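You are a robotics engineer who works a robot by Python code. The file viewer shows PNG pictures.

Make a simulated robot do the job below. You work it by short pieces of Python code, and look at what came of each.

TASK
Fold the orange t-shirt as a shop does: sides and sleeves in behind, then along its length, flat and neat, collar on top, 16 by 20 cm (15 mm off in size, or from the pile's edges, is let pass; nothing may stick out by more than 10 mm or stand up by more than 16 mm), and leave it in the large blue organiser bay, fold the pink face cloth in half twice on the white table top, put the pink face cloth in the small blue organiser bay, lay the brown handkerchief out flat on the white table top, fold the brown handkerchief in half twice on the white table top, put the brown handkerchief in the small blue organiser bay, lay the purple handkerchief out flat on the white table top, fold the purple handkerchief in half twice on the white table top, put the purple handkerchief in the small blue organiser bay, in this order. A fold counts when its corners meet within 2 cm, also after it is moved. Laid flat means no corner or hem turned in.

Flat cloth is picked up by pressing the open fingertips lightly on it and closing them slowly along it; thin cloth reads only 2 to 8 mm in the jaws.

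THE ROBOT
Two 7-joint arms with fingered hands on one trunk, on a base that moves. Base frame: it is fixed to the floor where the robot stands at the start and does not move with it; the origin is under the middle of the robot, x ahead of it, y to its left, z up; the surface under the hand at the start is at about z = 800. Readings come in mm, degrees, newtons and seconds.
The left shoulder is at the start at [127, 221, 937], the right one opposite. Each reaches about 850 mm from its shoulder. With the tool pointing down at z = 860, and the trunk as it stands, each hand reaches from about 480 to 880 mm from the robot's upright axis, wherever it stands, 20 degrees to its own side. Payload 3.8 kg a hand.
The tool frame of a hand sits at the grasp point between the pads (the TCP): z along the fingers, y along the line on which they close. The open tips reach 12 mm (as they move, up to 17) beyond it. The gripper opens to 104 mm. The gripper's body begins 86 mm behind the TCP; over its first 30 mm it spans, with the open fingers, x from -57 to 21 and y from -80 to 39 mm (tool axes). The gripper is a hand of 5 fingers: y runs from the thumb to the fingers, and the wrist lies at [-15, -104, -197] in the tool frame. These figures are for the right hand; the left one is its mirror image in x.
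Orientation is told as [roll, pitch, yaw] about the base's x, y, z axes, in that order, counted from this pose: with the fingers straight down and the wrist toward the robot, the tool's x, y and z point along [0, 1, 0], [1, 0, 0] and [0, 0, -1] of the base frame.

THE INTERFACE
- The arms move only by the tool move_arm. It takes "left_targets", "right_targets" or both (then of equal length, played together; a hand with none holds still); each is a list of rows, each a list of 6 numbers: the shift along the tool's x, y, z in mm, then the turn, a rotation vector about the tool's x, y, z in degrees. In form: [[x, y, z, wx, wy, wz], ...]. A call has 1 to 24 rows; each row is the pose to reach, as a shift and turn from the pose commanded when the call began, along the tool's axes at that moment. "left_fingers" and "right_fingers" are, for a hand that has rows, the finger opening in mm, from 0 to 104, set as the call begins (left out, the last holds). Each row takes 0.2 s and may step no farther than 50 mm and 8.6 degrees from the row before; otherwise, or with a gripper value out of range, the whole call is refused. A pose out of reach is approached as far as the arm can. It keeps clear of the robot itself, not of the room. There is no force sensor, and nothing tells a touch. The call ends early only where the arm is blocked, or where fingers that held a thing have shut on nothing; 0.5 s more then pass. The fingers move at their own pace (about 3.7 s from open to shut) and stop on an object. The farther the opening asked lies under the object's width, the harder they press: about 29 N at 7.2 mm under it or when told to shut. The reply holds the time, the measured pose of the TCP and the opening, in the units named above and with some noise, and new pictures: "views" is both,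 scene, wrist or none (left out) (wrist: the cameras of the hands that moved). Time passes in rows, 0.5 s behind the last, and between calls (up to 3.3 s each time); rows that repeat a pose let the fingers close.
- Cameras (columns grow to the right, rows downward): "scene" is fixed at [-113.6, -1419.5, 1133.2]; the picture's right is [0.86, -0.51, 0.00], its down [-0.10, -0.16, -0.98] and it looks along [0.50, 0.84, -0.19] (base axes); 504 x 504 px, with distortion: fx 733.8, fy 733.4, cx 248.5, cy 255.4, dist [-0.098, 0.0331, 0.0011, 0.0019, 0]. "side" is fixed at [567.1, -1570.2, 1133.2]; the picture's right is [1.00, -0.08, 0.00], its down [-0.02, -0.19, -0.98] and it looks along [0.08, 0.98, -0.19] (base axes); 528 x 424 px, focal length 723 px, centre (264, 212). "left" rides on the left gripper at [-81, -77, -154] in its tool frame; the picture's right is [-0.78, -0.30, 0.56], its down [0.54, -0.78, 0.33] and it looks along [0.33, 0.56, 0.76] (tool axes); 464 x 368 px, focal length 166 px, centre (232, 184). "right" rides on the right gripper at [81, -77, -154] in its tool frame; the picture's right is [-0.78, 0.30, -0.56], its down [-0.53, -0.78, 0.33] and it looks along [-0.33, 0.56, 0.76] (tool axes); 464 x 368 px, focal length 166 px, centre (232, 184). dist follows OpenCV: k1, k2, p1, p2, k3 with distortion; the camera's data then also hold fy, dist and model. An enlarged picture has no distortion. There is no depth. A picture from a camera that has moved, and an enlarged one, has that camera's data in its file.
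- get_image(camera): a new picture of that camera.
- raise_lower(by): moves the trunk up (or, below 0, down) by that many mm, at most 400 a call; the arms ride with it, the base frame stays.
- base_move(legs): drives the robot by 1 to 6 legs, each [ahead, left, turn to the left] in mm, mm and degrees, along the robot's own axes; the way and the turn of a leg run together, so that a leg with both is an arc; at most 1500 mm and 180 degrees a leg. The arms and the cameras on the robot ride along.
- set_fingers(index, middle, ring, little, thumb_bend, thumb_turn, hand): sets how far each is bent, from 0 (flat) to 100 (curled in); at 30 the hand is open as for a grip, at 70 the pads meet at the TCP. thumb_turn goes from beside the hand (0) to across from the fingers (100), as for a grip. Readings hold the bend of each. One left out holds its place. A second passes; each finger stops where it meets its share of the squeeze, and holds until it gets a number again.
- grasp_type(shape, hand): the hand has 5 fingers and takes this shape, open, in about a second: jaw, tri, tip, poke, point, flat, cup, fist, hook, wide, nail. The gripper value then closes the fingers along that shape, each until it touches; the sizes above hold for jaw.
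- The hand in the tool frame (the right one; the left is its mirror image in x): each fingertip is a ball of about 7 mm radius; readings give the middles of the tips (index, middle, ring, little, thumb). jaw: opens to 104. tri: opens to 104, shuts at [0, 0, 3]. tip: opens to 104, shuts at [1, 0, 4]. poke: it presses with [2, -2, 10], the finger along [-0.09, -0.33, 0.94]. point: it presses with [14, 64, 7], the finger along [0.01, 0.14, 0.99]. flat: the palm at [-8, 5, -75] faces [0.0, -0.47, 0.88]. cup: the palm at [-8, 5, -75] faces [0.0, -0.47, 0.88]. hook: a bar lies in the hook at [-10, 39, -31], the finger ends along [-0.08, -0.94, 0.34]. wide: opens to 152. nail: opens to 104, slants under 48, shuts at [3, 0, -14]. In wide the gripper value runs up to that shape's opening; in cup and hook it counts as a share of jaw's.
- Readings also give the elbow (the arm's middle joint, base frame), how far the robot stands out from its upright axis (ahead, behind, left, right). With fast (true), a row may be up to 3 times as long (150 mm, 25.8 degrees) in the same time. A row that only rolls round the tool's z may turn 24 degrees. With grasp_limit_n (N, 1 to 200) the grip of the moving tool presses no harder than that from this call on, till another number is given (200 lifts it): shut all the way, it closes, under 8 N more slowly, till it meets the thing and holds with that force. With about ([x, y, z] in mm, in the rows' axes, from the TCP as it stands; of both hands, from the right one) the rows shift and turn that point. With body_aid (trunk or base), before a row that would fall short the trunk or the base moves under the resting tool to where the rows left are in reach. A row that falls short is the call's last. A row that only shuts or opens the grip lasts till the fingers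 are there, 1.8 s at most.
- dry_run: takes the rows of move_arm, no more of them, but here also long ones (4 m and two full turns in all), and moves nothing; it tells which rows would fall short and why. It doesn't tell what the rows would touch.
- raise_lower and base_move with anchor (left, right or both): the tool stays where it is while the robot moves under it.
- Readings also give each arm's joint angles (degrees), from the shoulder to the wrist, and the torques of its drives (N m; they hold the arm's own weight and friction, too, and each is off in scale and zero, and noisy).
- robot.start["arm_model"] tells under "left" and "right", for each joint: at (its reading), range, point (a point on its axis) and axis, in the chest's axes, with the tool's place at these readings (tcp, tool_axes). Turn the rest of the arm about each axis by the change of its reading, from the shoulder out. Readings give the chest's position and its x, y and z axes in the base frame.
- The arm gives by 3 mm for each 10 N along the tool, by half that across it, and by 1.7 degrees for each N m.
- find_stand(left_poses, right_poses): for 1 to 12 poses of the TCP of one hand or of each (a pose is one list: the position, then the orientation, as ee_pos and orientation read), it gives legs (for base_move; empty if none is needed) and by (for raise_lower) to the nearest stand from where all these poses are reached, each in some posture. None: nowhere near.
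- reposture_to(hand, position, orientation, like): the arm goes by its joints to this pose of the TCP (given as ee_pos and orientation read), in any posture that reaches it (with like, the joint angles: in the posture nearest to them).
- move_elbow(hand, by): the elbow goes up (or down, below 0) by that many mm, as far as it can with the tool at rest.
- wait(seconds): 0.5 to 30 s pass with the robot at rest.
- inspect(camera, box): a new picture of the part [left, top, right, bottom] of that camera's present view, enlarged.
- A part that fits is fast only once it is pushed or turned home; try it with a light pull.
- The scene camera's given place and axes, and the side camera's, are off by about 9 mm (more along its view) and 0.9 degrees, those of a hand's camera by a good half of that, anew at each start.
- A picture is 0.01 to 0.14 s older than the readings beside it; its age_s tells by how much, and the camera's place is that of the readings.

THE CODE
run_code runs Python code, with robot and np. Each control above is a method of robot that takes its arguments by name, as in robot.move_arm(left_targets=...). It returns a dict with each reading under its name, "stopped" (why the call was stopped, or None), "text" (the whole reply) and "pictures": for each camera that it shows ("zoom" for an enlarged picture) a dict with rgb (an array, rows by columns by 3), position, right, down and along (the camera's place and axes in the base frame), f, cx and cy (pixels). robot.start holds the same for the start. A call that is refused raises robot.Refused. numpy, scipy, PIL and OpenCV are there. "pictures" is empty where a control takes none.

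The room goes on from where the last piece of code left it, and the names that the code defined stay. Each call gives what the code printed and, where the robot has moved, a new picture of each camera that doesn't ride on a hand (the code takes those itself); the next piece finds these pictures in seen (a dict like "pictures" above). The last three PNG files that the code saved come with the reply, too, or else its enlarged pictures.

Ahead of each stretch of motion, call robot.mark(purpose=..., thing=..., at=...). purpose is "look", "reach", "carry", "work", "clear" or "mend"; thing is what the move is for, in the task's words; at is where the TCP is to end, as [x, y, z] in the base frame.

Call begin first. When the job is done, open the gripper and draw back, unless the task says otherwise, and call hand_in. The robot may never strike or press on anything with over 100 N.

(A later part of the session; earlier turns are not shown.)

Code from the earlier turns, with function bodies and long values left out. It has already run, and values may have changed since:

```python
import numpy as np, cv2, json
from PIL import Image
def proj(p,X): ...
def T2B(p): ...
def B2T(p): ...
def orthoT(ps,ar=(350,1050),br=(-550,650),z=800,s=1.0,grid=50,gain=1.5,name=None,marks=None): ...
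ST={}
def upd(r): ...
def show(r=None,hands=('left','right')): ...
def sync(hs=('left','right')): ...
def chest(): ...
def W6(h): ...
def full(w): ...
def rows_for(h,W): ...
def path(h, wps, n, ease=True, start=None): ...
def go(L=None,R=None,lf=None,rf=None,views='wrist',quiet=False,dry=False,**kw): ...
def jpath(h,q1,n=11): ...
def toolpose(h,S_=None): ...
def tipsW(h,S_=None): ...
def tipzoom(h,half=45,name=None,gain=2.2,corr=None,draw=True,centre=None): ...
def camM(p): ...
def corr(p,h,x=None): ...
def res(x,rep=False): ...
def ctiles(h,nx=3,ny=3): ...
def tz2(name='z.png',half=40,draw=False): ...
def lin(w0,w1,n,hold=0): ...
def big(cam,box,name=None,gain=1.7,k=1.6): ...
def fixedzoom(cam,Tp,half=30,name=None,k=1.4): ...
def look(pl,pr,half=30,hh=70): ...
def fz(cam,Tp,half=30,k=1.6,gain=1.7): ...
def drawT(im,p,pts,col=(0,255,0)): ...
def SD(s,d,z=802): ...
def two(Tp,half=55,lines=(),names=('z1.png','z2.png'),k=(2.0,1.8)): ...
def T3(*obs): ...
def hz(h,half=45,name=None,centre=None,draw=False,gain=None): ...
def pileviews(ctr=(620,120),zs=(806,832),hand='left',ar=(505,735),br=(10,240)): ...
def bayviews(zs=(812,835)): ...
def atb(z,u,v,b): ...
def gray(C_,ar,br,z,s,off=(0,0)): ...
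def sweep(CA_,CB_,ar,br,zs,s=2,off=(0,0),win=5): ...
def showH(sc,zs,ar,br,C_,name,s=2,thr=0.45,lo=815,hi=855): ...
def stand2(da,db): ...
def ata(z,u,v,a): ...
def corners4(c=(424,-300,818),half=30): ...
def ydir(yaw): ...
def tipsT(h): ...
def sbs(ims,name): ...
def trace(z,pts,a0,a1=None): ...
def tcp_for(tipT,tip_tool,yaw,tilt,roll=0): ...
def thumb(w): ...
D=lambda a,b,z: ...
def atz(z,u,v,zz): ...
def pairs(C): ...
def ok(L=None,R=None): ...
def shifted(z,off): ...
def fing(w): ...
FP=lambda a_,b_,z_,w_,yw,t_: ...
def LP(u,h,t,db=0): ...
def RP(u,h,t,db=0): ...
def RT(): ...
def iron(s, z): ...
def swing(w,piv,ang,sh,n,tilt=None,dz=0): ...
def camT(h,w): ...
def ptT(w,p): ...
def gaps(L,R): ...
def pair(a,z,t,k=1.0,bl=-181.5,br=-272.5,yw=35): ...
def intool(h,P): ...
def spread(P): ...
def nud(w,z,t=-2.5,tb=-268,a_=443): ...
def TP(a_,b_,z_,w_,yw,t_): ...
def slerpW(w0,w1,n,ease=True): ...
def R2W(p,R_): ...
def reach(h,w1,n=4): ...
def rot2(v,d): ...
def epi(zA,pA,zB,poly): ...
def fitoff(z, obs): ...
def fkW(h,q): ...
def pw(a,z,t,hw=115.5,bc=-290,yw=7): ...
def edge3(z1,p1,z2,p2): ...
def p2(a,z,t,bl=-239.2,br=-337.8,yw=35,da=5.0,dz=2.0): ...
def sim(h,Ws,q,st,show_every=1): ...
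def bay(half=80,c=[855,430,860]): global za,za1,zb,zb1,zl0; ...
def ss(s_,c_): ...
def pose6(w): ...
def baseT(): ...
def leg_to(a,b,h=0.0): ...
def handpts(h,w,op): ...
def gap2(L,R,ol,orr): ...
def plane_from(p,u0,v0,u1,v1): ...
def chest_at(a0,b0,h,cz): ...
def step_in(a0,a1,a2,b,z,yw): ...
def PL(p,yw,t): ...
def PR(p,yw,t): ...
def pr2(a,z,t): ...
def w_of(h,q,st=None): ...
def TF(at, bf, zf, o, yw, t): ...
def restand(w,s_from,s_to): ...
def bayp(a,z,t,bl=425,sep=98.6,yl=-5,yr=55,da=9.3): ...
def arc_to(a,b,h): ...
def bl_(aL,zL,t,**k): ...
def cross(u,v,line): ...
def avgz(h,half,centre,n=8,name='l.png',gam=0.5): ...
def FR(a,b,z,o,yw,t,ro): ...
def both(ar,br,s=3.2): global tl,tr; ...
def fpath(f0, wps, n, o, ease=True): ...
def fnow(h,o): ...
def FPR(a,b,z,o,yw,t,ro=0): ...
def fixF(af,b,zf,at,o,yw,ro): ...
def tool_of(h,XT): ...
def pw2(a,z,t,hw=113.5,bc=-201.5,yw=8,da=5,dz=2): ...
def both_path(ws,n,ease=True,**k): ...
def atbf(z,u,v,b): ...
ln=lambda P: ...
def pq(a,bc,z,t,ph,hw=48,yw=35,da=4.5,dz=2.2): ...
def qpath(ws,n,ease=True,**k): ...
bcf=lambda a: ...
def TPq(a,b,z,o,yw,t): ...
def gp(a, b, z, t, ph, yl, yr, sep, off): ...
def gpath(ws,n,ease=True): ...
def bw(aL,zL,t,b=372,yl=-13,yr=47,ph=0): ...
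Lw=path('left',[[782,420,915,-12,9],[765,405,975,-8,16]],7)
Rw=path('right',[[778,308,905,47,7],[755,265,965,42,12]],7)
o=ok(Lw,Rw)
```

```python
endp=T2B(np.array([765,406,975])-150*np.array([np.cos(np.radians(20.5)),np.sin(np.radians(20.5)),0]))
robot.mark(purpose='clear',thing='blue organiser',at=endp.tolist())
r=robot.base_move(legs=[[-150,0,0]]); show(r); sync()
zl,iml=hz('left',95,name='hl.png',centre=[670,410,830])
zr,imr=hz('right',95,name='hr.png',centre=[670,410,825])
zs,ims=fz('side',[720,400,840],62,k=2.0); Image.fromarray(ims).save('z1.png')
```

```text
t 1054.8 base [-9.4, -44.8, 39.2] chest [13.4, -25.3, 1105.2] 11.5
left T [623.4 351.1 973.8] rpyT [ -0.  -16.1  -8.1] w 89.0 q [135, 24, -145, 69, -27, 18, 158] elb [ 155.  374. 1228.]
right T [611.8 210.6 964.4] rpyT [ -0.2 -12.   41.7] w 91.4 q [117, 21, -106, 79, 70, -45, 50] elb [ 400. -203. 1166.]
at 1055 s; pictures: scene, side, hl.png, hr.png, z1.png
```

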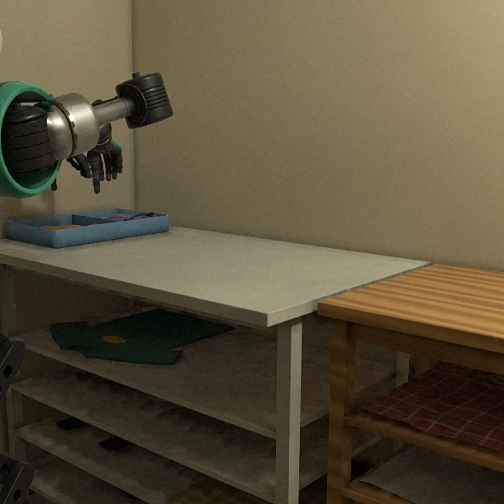

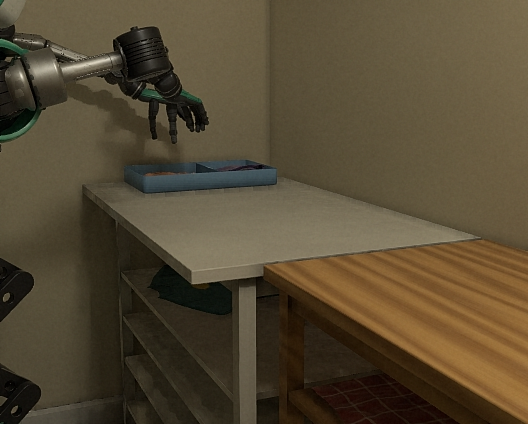

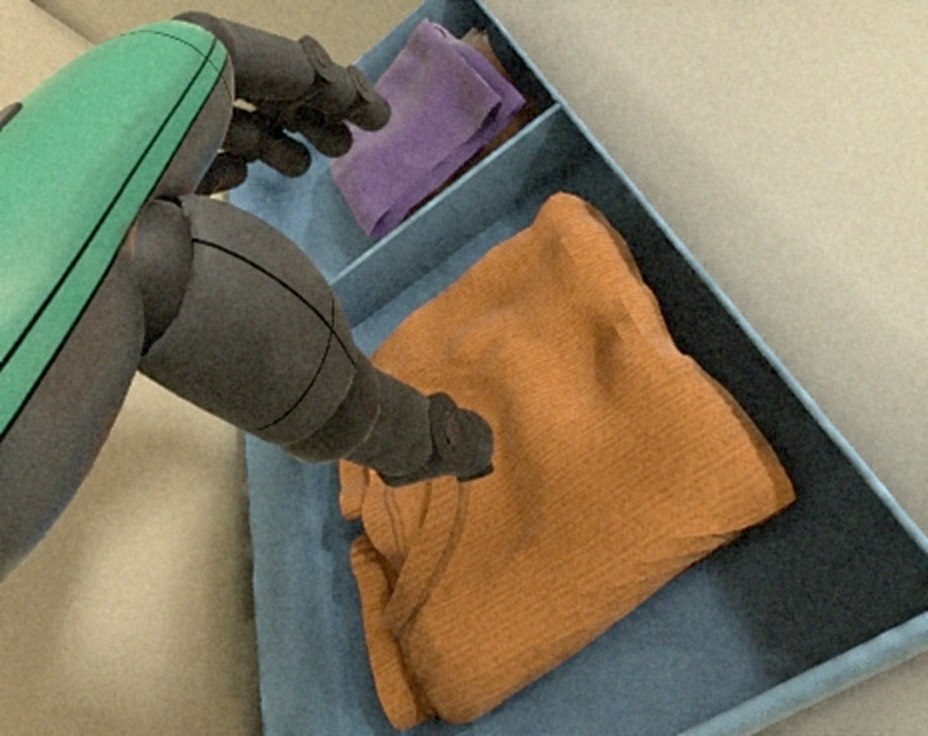

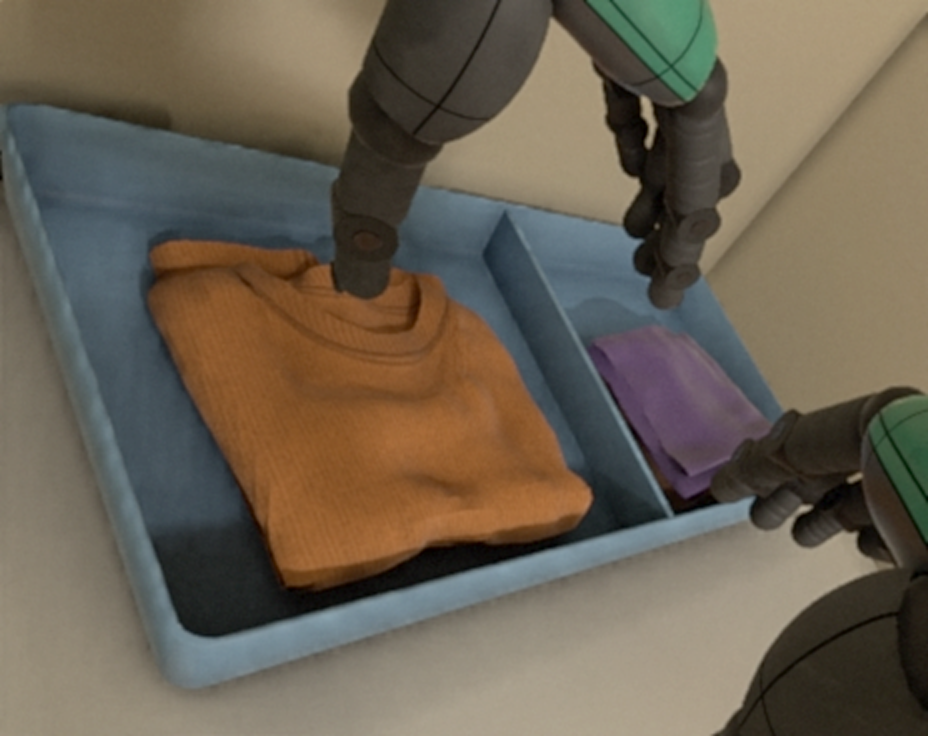

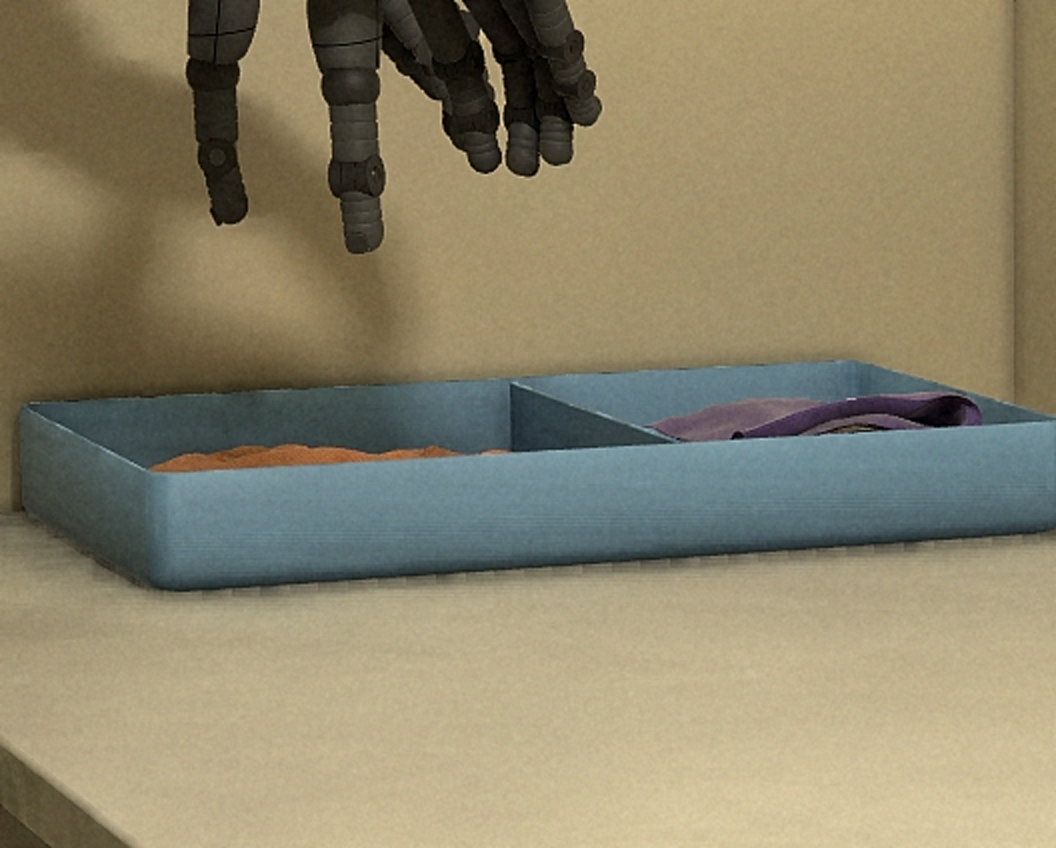

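```python
sr=shifted(zr,[-8.5,-4,-11])
pts={'lower near-left':((400,730),(152,252)),'top near-left shoulder':((455,724),(149,296)),'near-right':((795,497),(287,587)),'far-right':((562,193),(592,492)),'collar near':((397,638),(238,268)),'notch right':((682,352),(428,546)),'lower notch':((358,535),(312,254))}
for k,(l,r_) in pts.items():
    print(k,end=' '); T3((zl,l[0]/2,l[1]/2),(sr,r_[0]/2,r_[1]/2))
```

```text
lower near-left [559.3 487.  831.9] [array([-0.1, -0.5]), array([-0.5, -0.1])]
top near-left shoulder [553.9 465.2 826.9] [array([-0. , -0.3]), array([-0.2, -0.1])]
near-right [562.1 311.9 833. ] [array([-0.5, -0.8]), array([-0.7,  0.1])]
far-right [701.4 315.4 859.8] [array([-1.4, -2.2]), array([-2.2,  0.7])]
collar near [585.  472.2 842.1] [array([-0.5, -3.5]), array([-3. , -0.4])]
notch right [619.1 314.5 837.2] [array([-0.8, -1.4]), array([-1.3,  0.3])]
lower notch [615.3 467.8 860.6] [array([0.5, 1.5]), array([ 1.3, -0.2])]
at 1055 s; pictures: none, as the robot has not moved
```

```python
i1=orthoT([zl],(520,760),(270,530),z=833,s=3,grid=20,gain=2.7)
i2=orthoT([sr],(520,760),(270,530),z=833,s=3,grid=20,gain=2.2)
Image.fromarray(np.hstack([i1,i2])).save('o.png')
za,ia=hz('left',40,name='c1.png',centre=[590,475,830])
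zb,ib=hz('right',45,name='c2.png',centre=[610,470,822])
```

```text
at 1055 s; pictures: o.png, c1.png, c2.png
```

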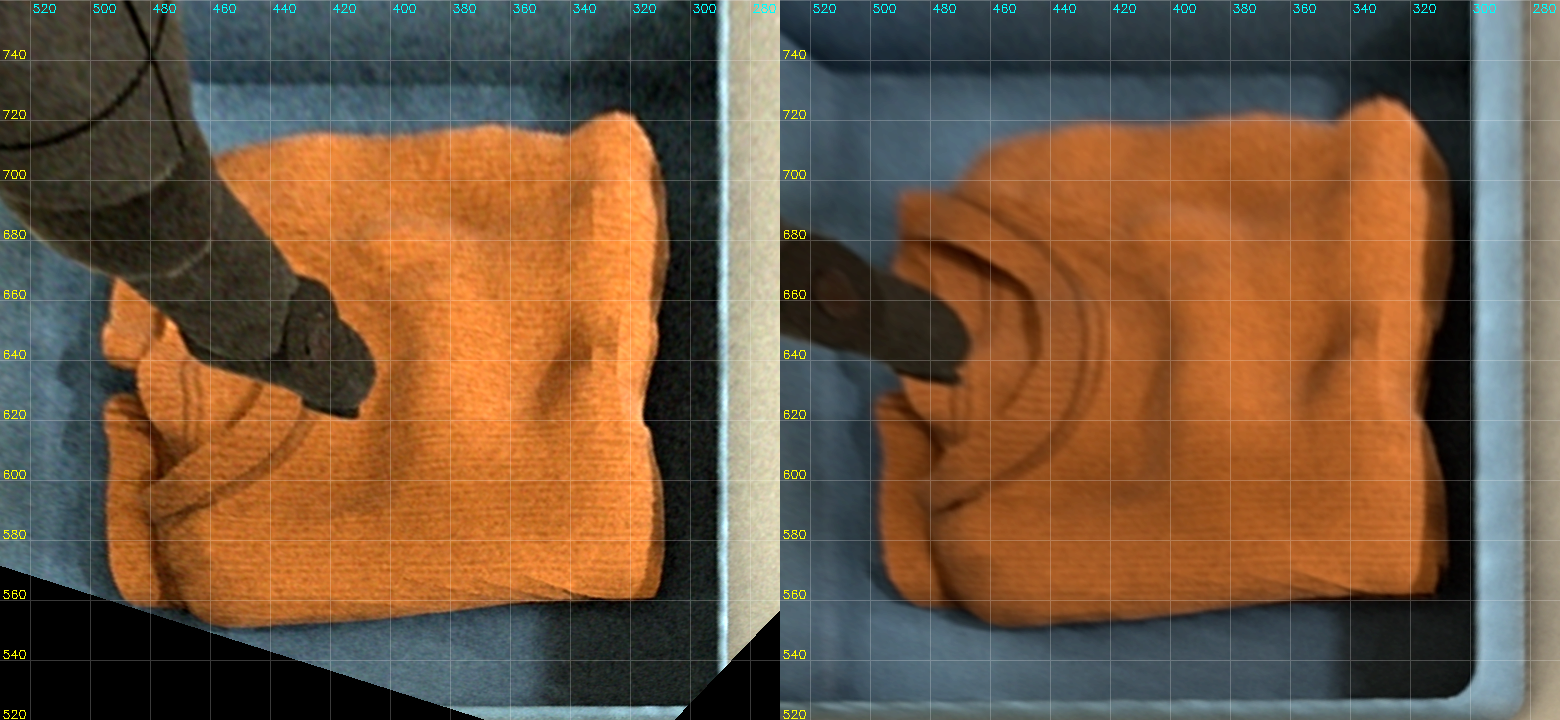

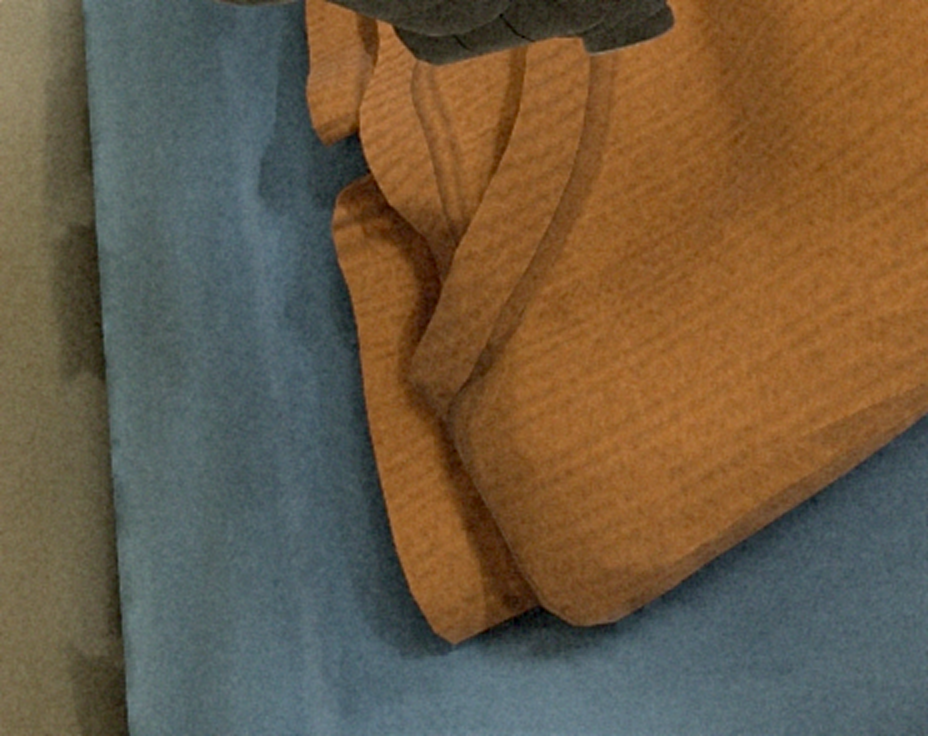

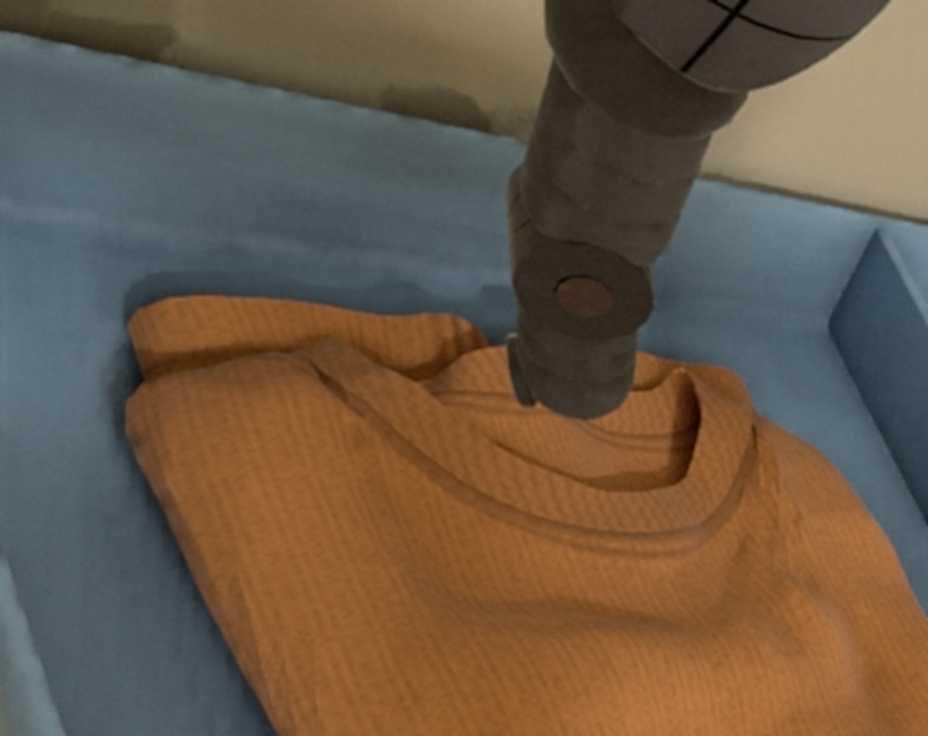

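```python
sb=shifted(zb,[-8.5,-4,-11])
def epi(zA,uA,vA,zB,zs=(805,815,825,835,845,855)):
    return [(z,np.round(2*proj(zB,T2B(atz(zA,uA/2,vA/2,z)))).astype(int).tolist(),atz(zA,uA/2,vA/2,z)[:2].tolist()) for z in zs]
for k,p in {'hem corner':(455,643),'hem corner2':(412,600),'flap end':(336,200),'collar tip':(410,378),'collar seam':(447,420),'shoulder':(590,627),'hem/shoulder meet':(538,607)}.items():
    print(k,epi(za,*p,sb))
```

```text
hem corner [(805, [128, 344], [564.3, 505.9]), (815, [128, 336], [562.1, 498.6]), (825, [127, 327], [559.9, 491.2]), (835, [126, 318], [557.8, 483.8]), (845, [125, 309], [555.6, 476.4]), (855, [124, 298], [553.4, 469.0])]
hem corner2 [(805, [165, 323], [572.8, 513.6]), (815, [164, 316], [570.3, 505.9]), (825, [163, 307], [567.8, 498.3]), (835, [162, 299], [565.4, 490.7]), (845, [161, 289], [562.9, 483.0]), (855, [160, 279], [560.4, 475.4])]
flap end [(805, [477, 352], [640.9, 514.6]), (815, [475, 345], [636.2, 506.9]), (825, [473, 338], [631.4, 499.2]), (835, [471, 330], [626.6, 491.6]), (845, [469, 322], [621.9, 483.9]), (855, [467, 314], [617.1, 476.2])]
collar tip [(805, [331, 367], [603.9, 504.4]), (815, [329, 359], [600.3, 497.1]), (825, [328, 351], [596.8, 489.7]), (835, [326, 343], [593.3, 482.4]), (845, [324, 334], [589.8, 475.1]), (855, [323, 324], [586.3, 467.8])]
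collar seam [(805, [294, 383], [594.4, 497.8]), (815, [293, 375], [591.2, 490.7]), (825, [291, 367], [588.0, 483.6]), (835, [290, 359], [584.8, 476.5]), (845, [288, 349], [581.6, 469.4]), (855, [286, 339], [578.4, 462.3])]
shoulder [(805, [124, 437], [557.3, 477.6]), (815, [124, 428], [555.4, 471.2]), (825, [123, 419], [553.5, 464.8]), (835, [122, 409], [551.5, 458.4]), (845, [121, 399], [549.6, 451.9]), (855, [120, 387], [547.6, 445.5])]
hem/shoulder meet [(805, [145, 407], [563.1, 487.0]), (815, [144, 398], [560.9, 480.3]), (825, [143, 389], [558.8, 473.5]), (835, [142, 380], [556.6, 466.8]), (845, [141, 369], [554.5, 460.1]), (855, [141, 359], [552.4, 453.3])]
at 1055 s; pictures: none, as the robot has not moved
```

```python
za2,_=hz('left',18,name='c1.png',centre=[752,292,855])
zb2,_=hz('right',18,name='c2.png',centre=[744,290,844])
i1=orthoT([zl],(500,940),(260,560),z=855.5,s=2,grid=20,gain=2.7)
i2=orthoT([sr],(500,940),(260,560),z=855.5,s=2,grid=20,gain=2.2)
Image.fromarray(np.hstack([i1,i2])).save('o.png')
print(B2T(zl['position']),B2T(sr['position']))
```

```text
[ 499.63275244  287.09581682 1101.59584465] [ 484.36225716  203.24664233 1114.00558743]
at 1055 s; pictures: c1.png, c2.png, o.png
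```

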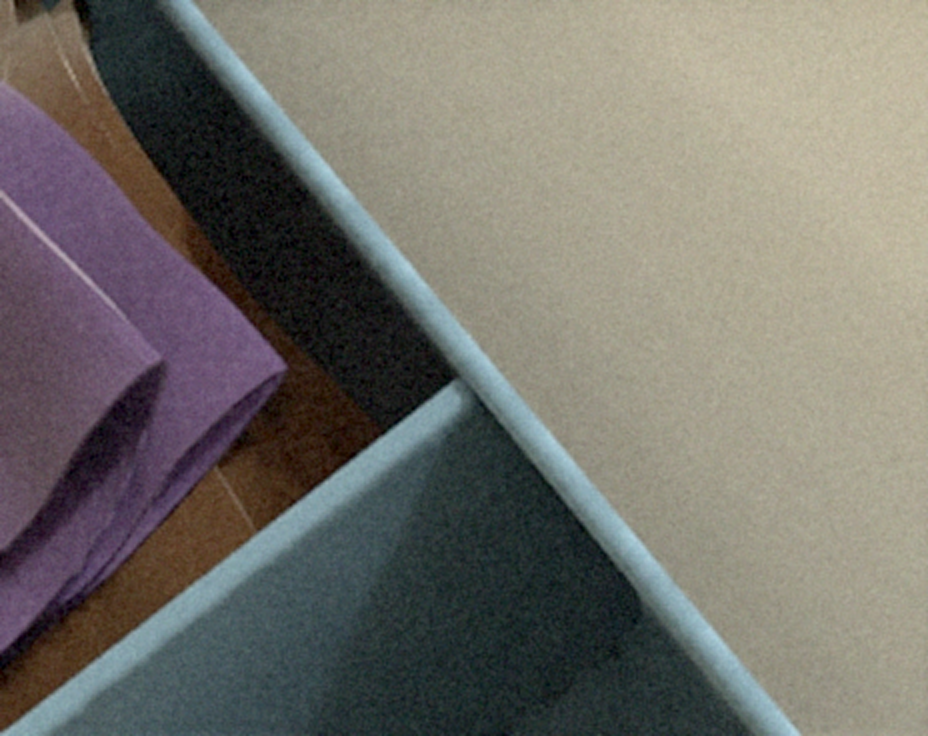

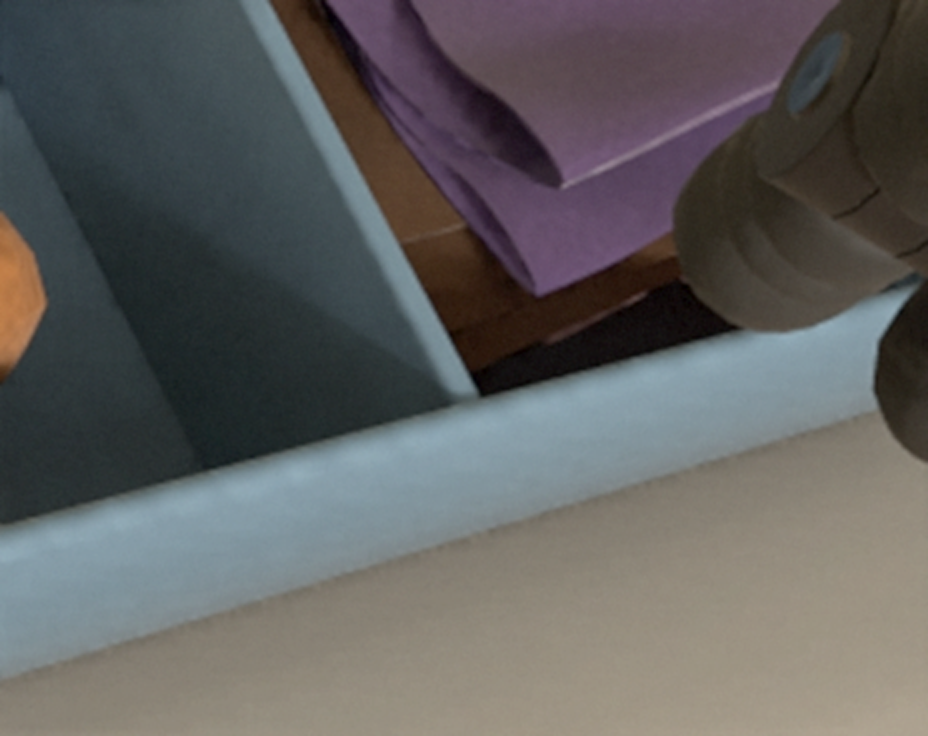

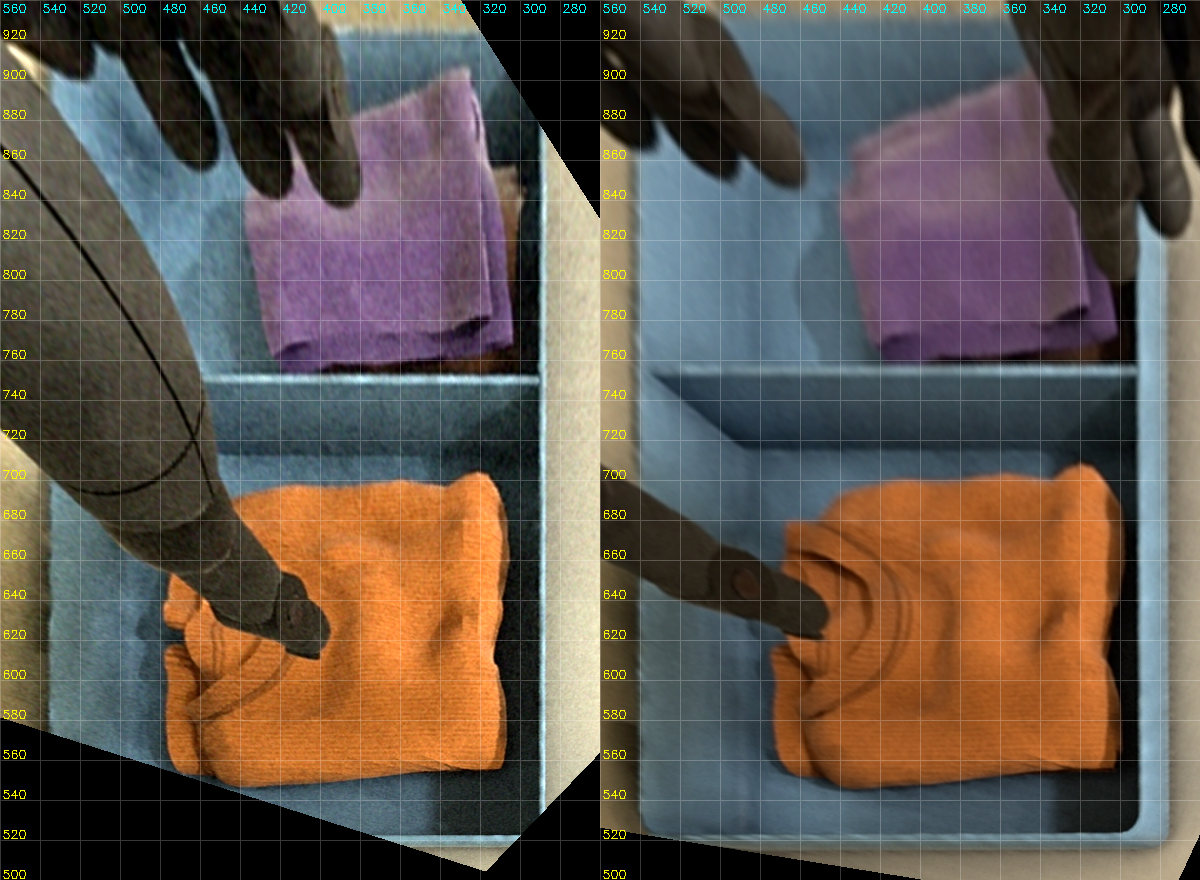

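Request:
hand_in()

```text
Handed in.
```

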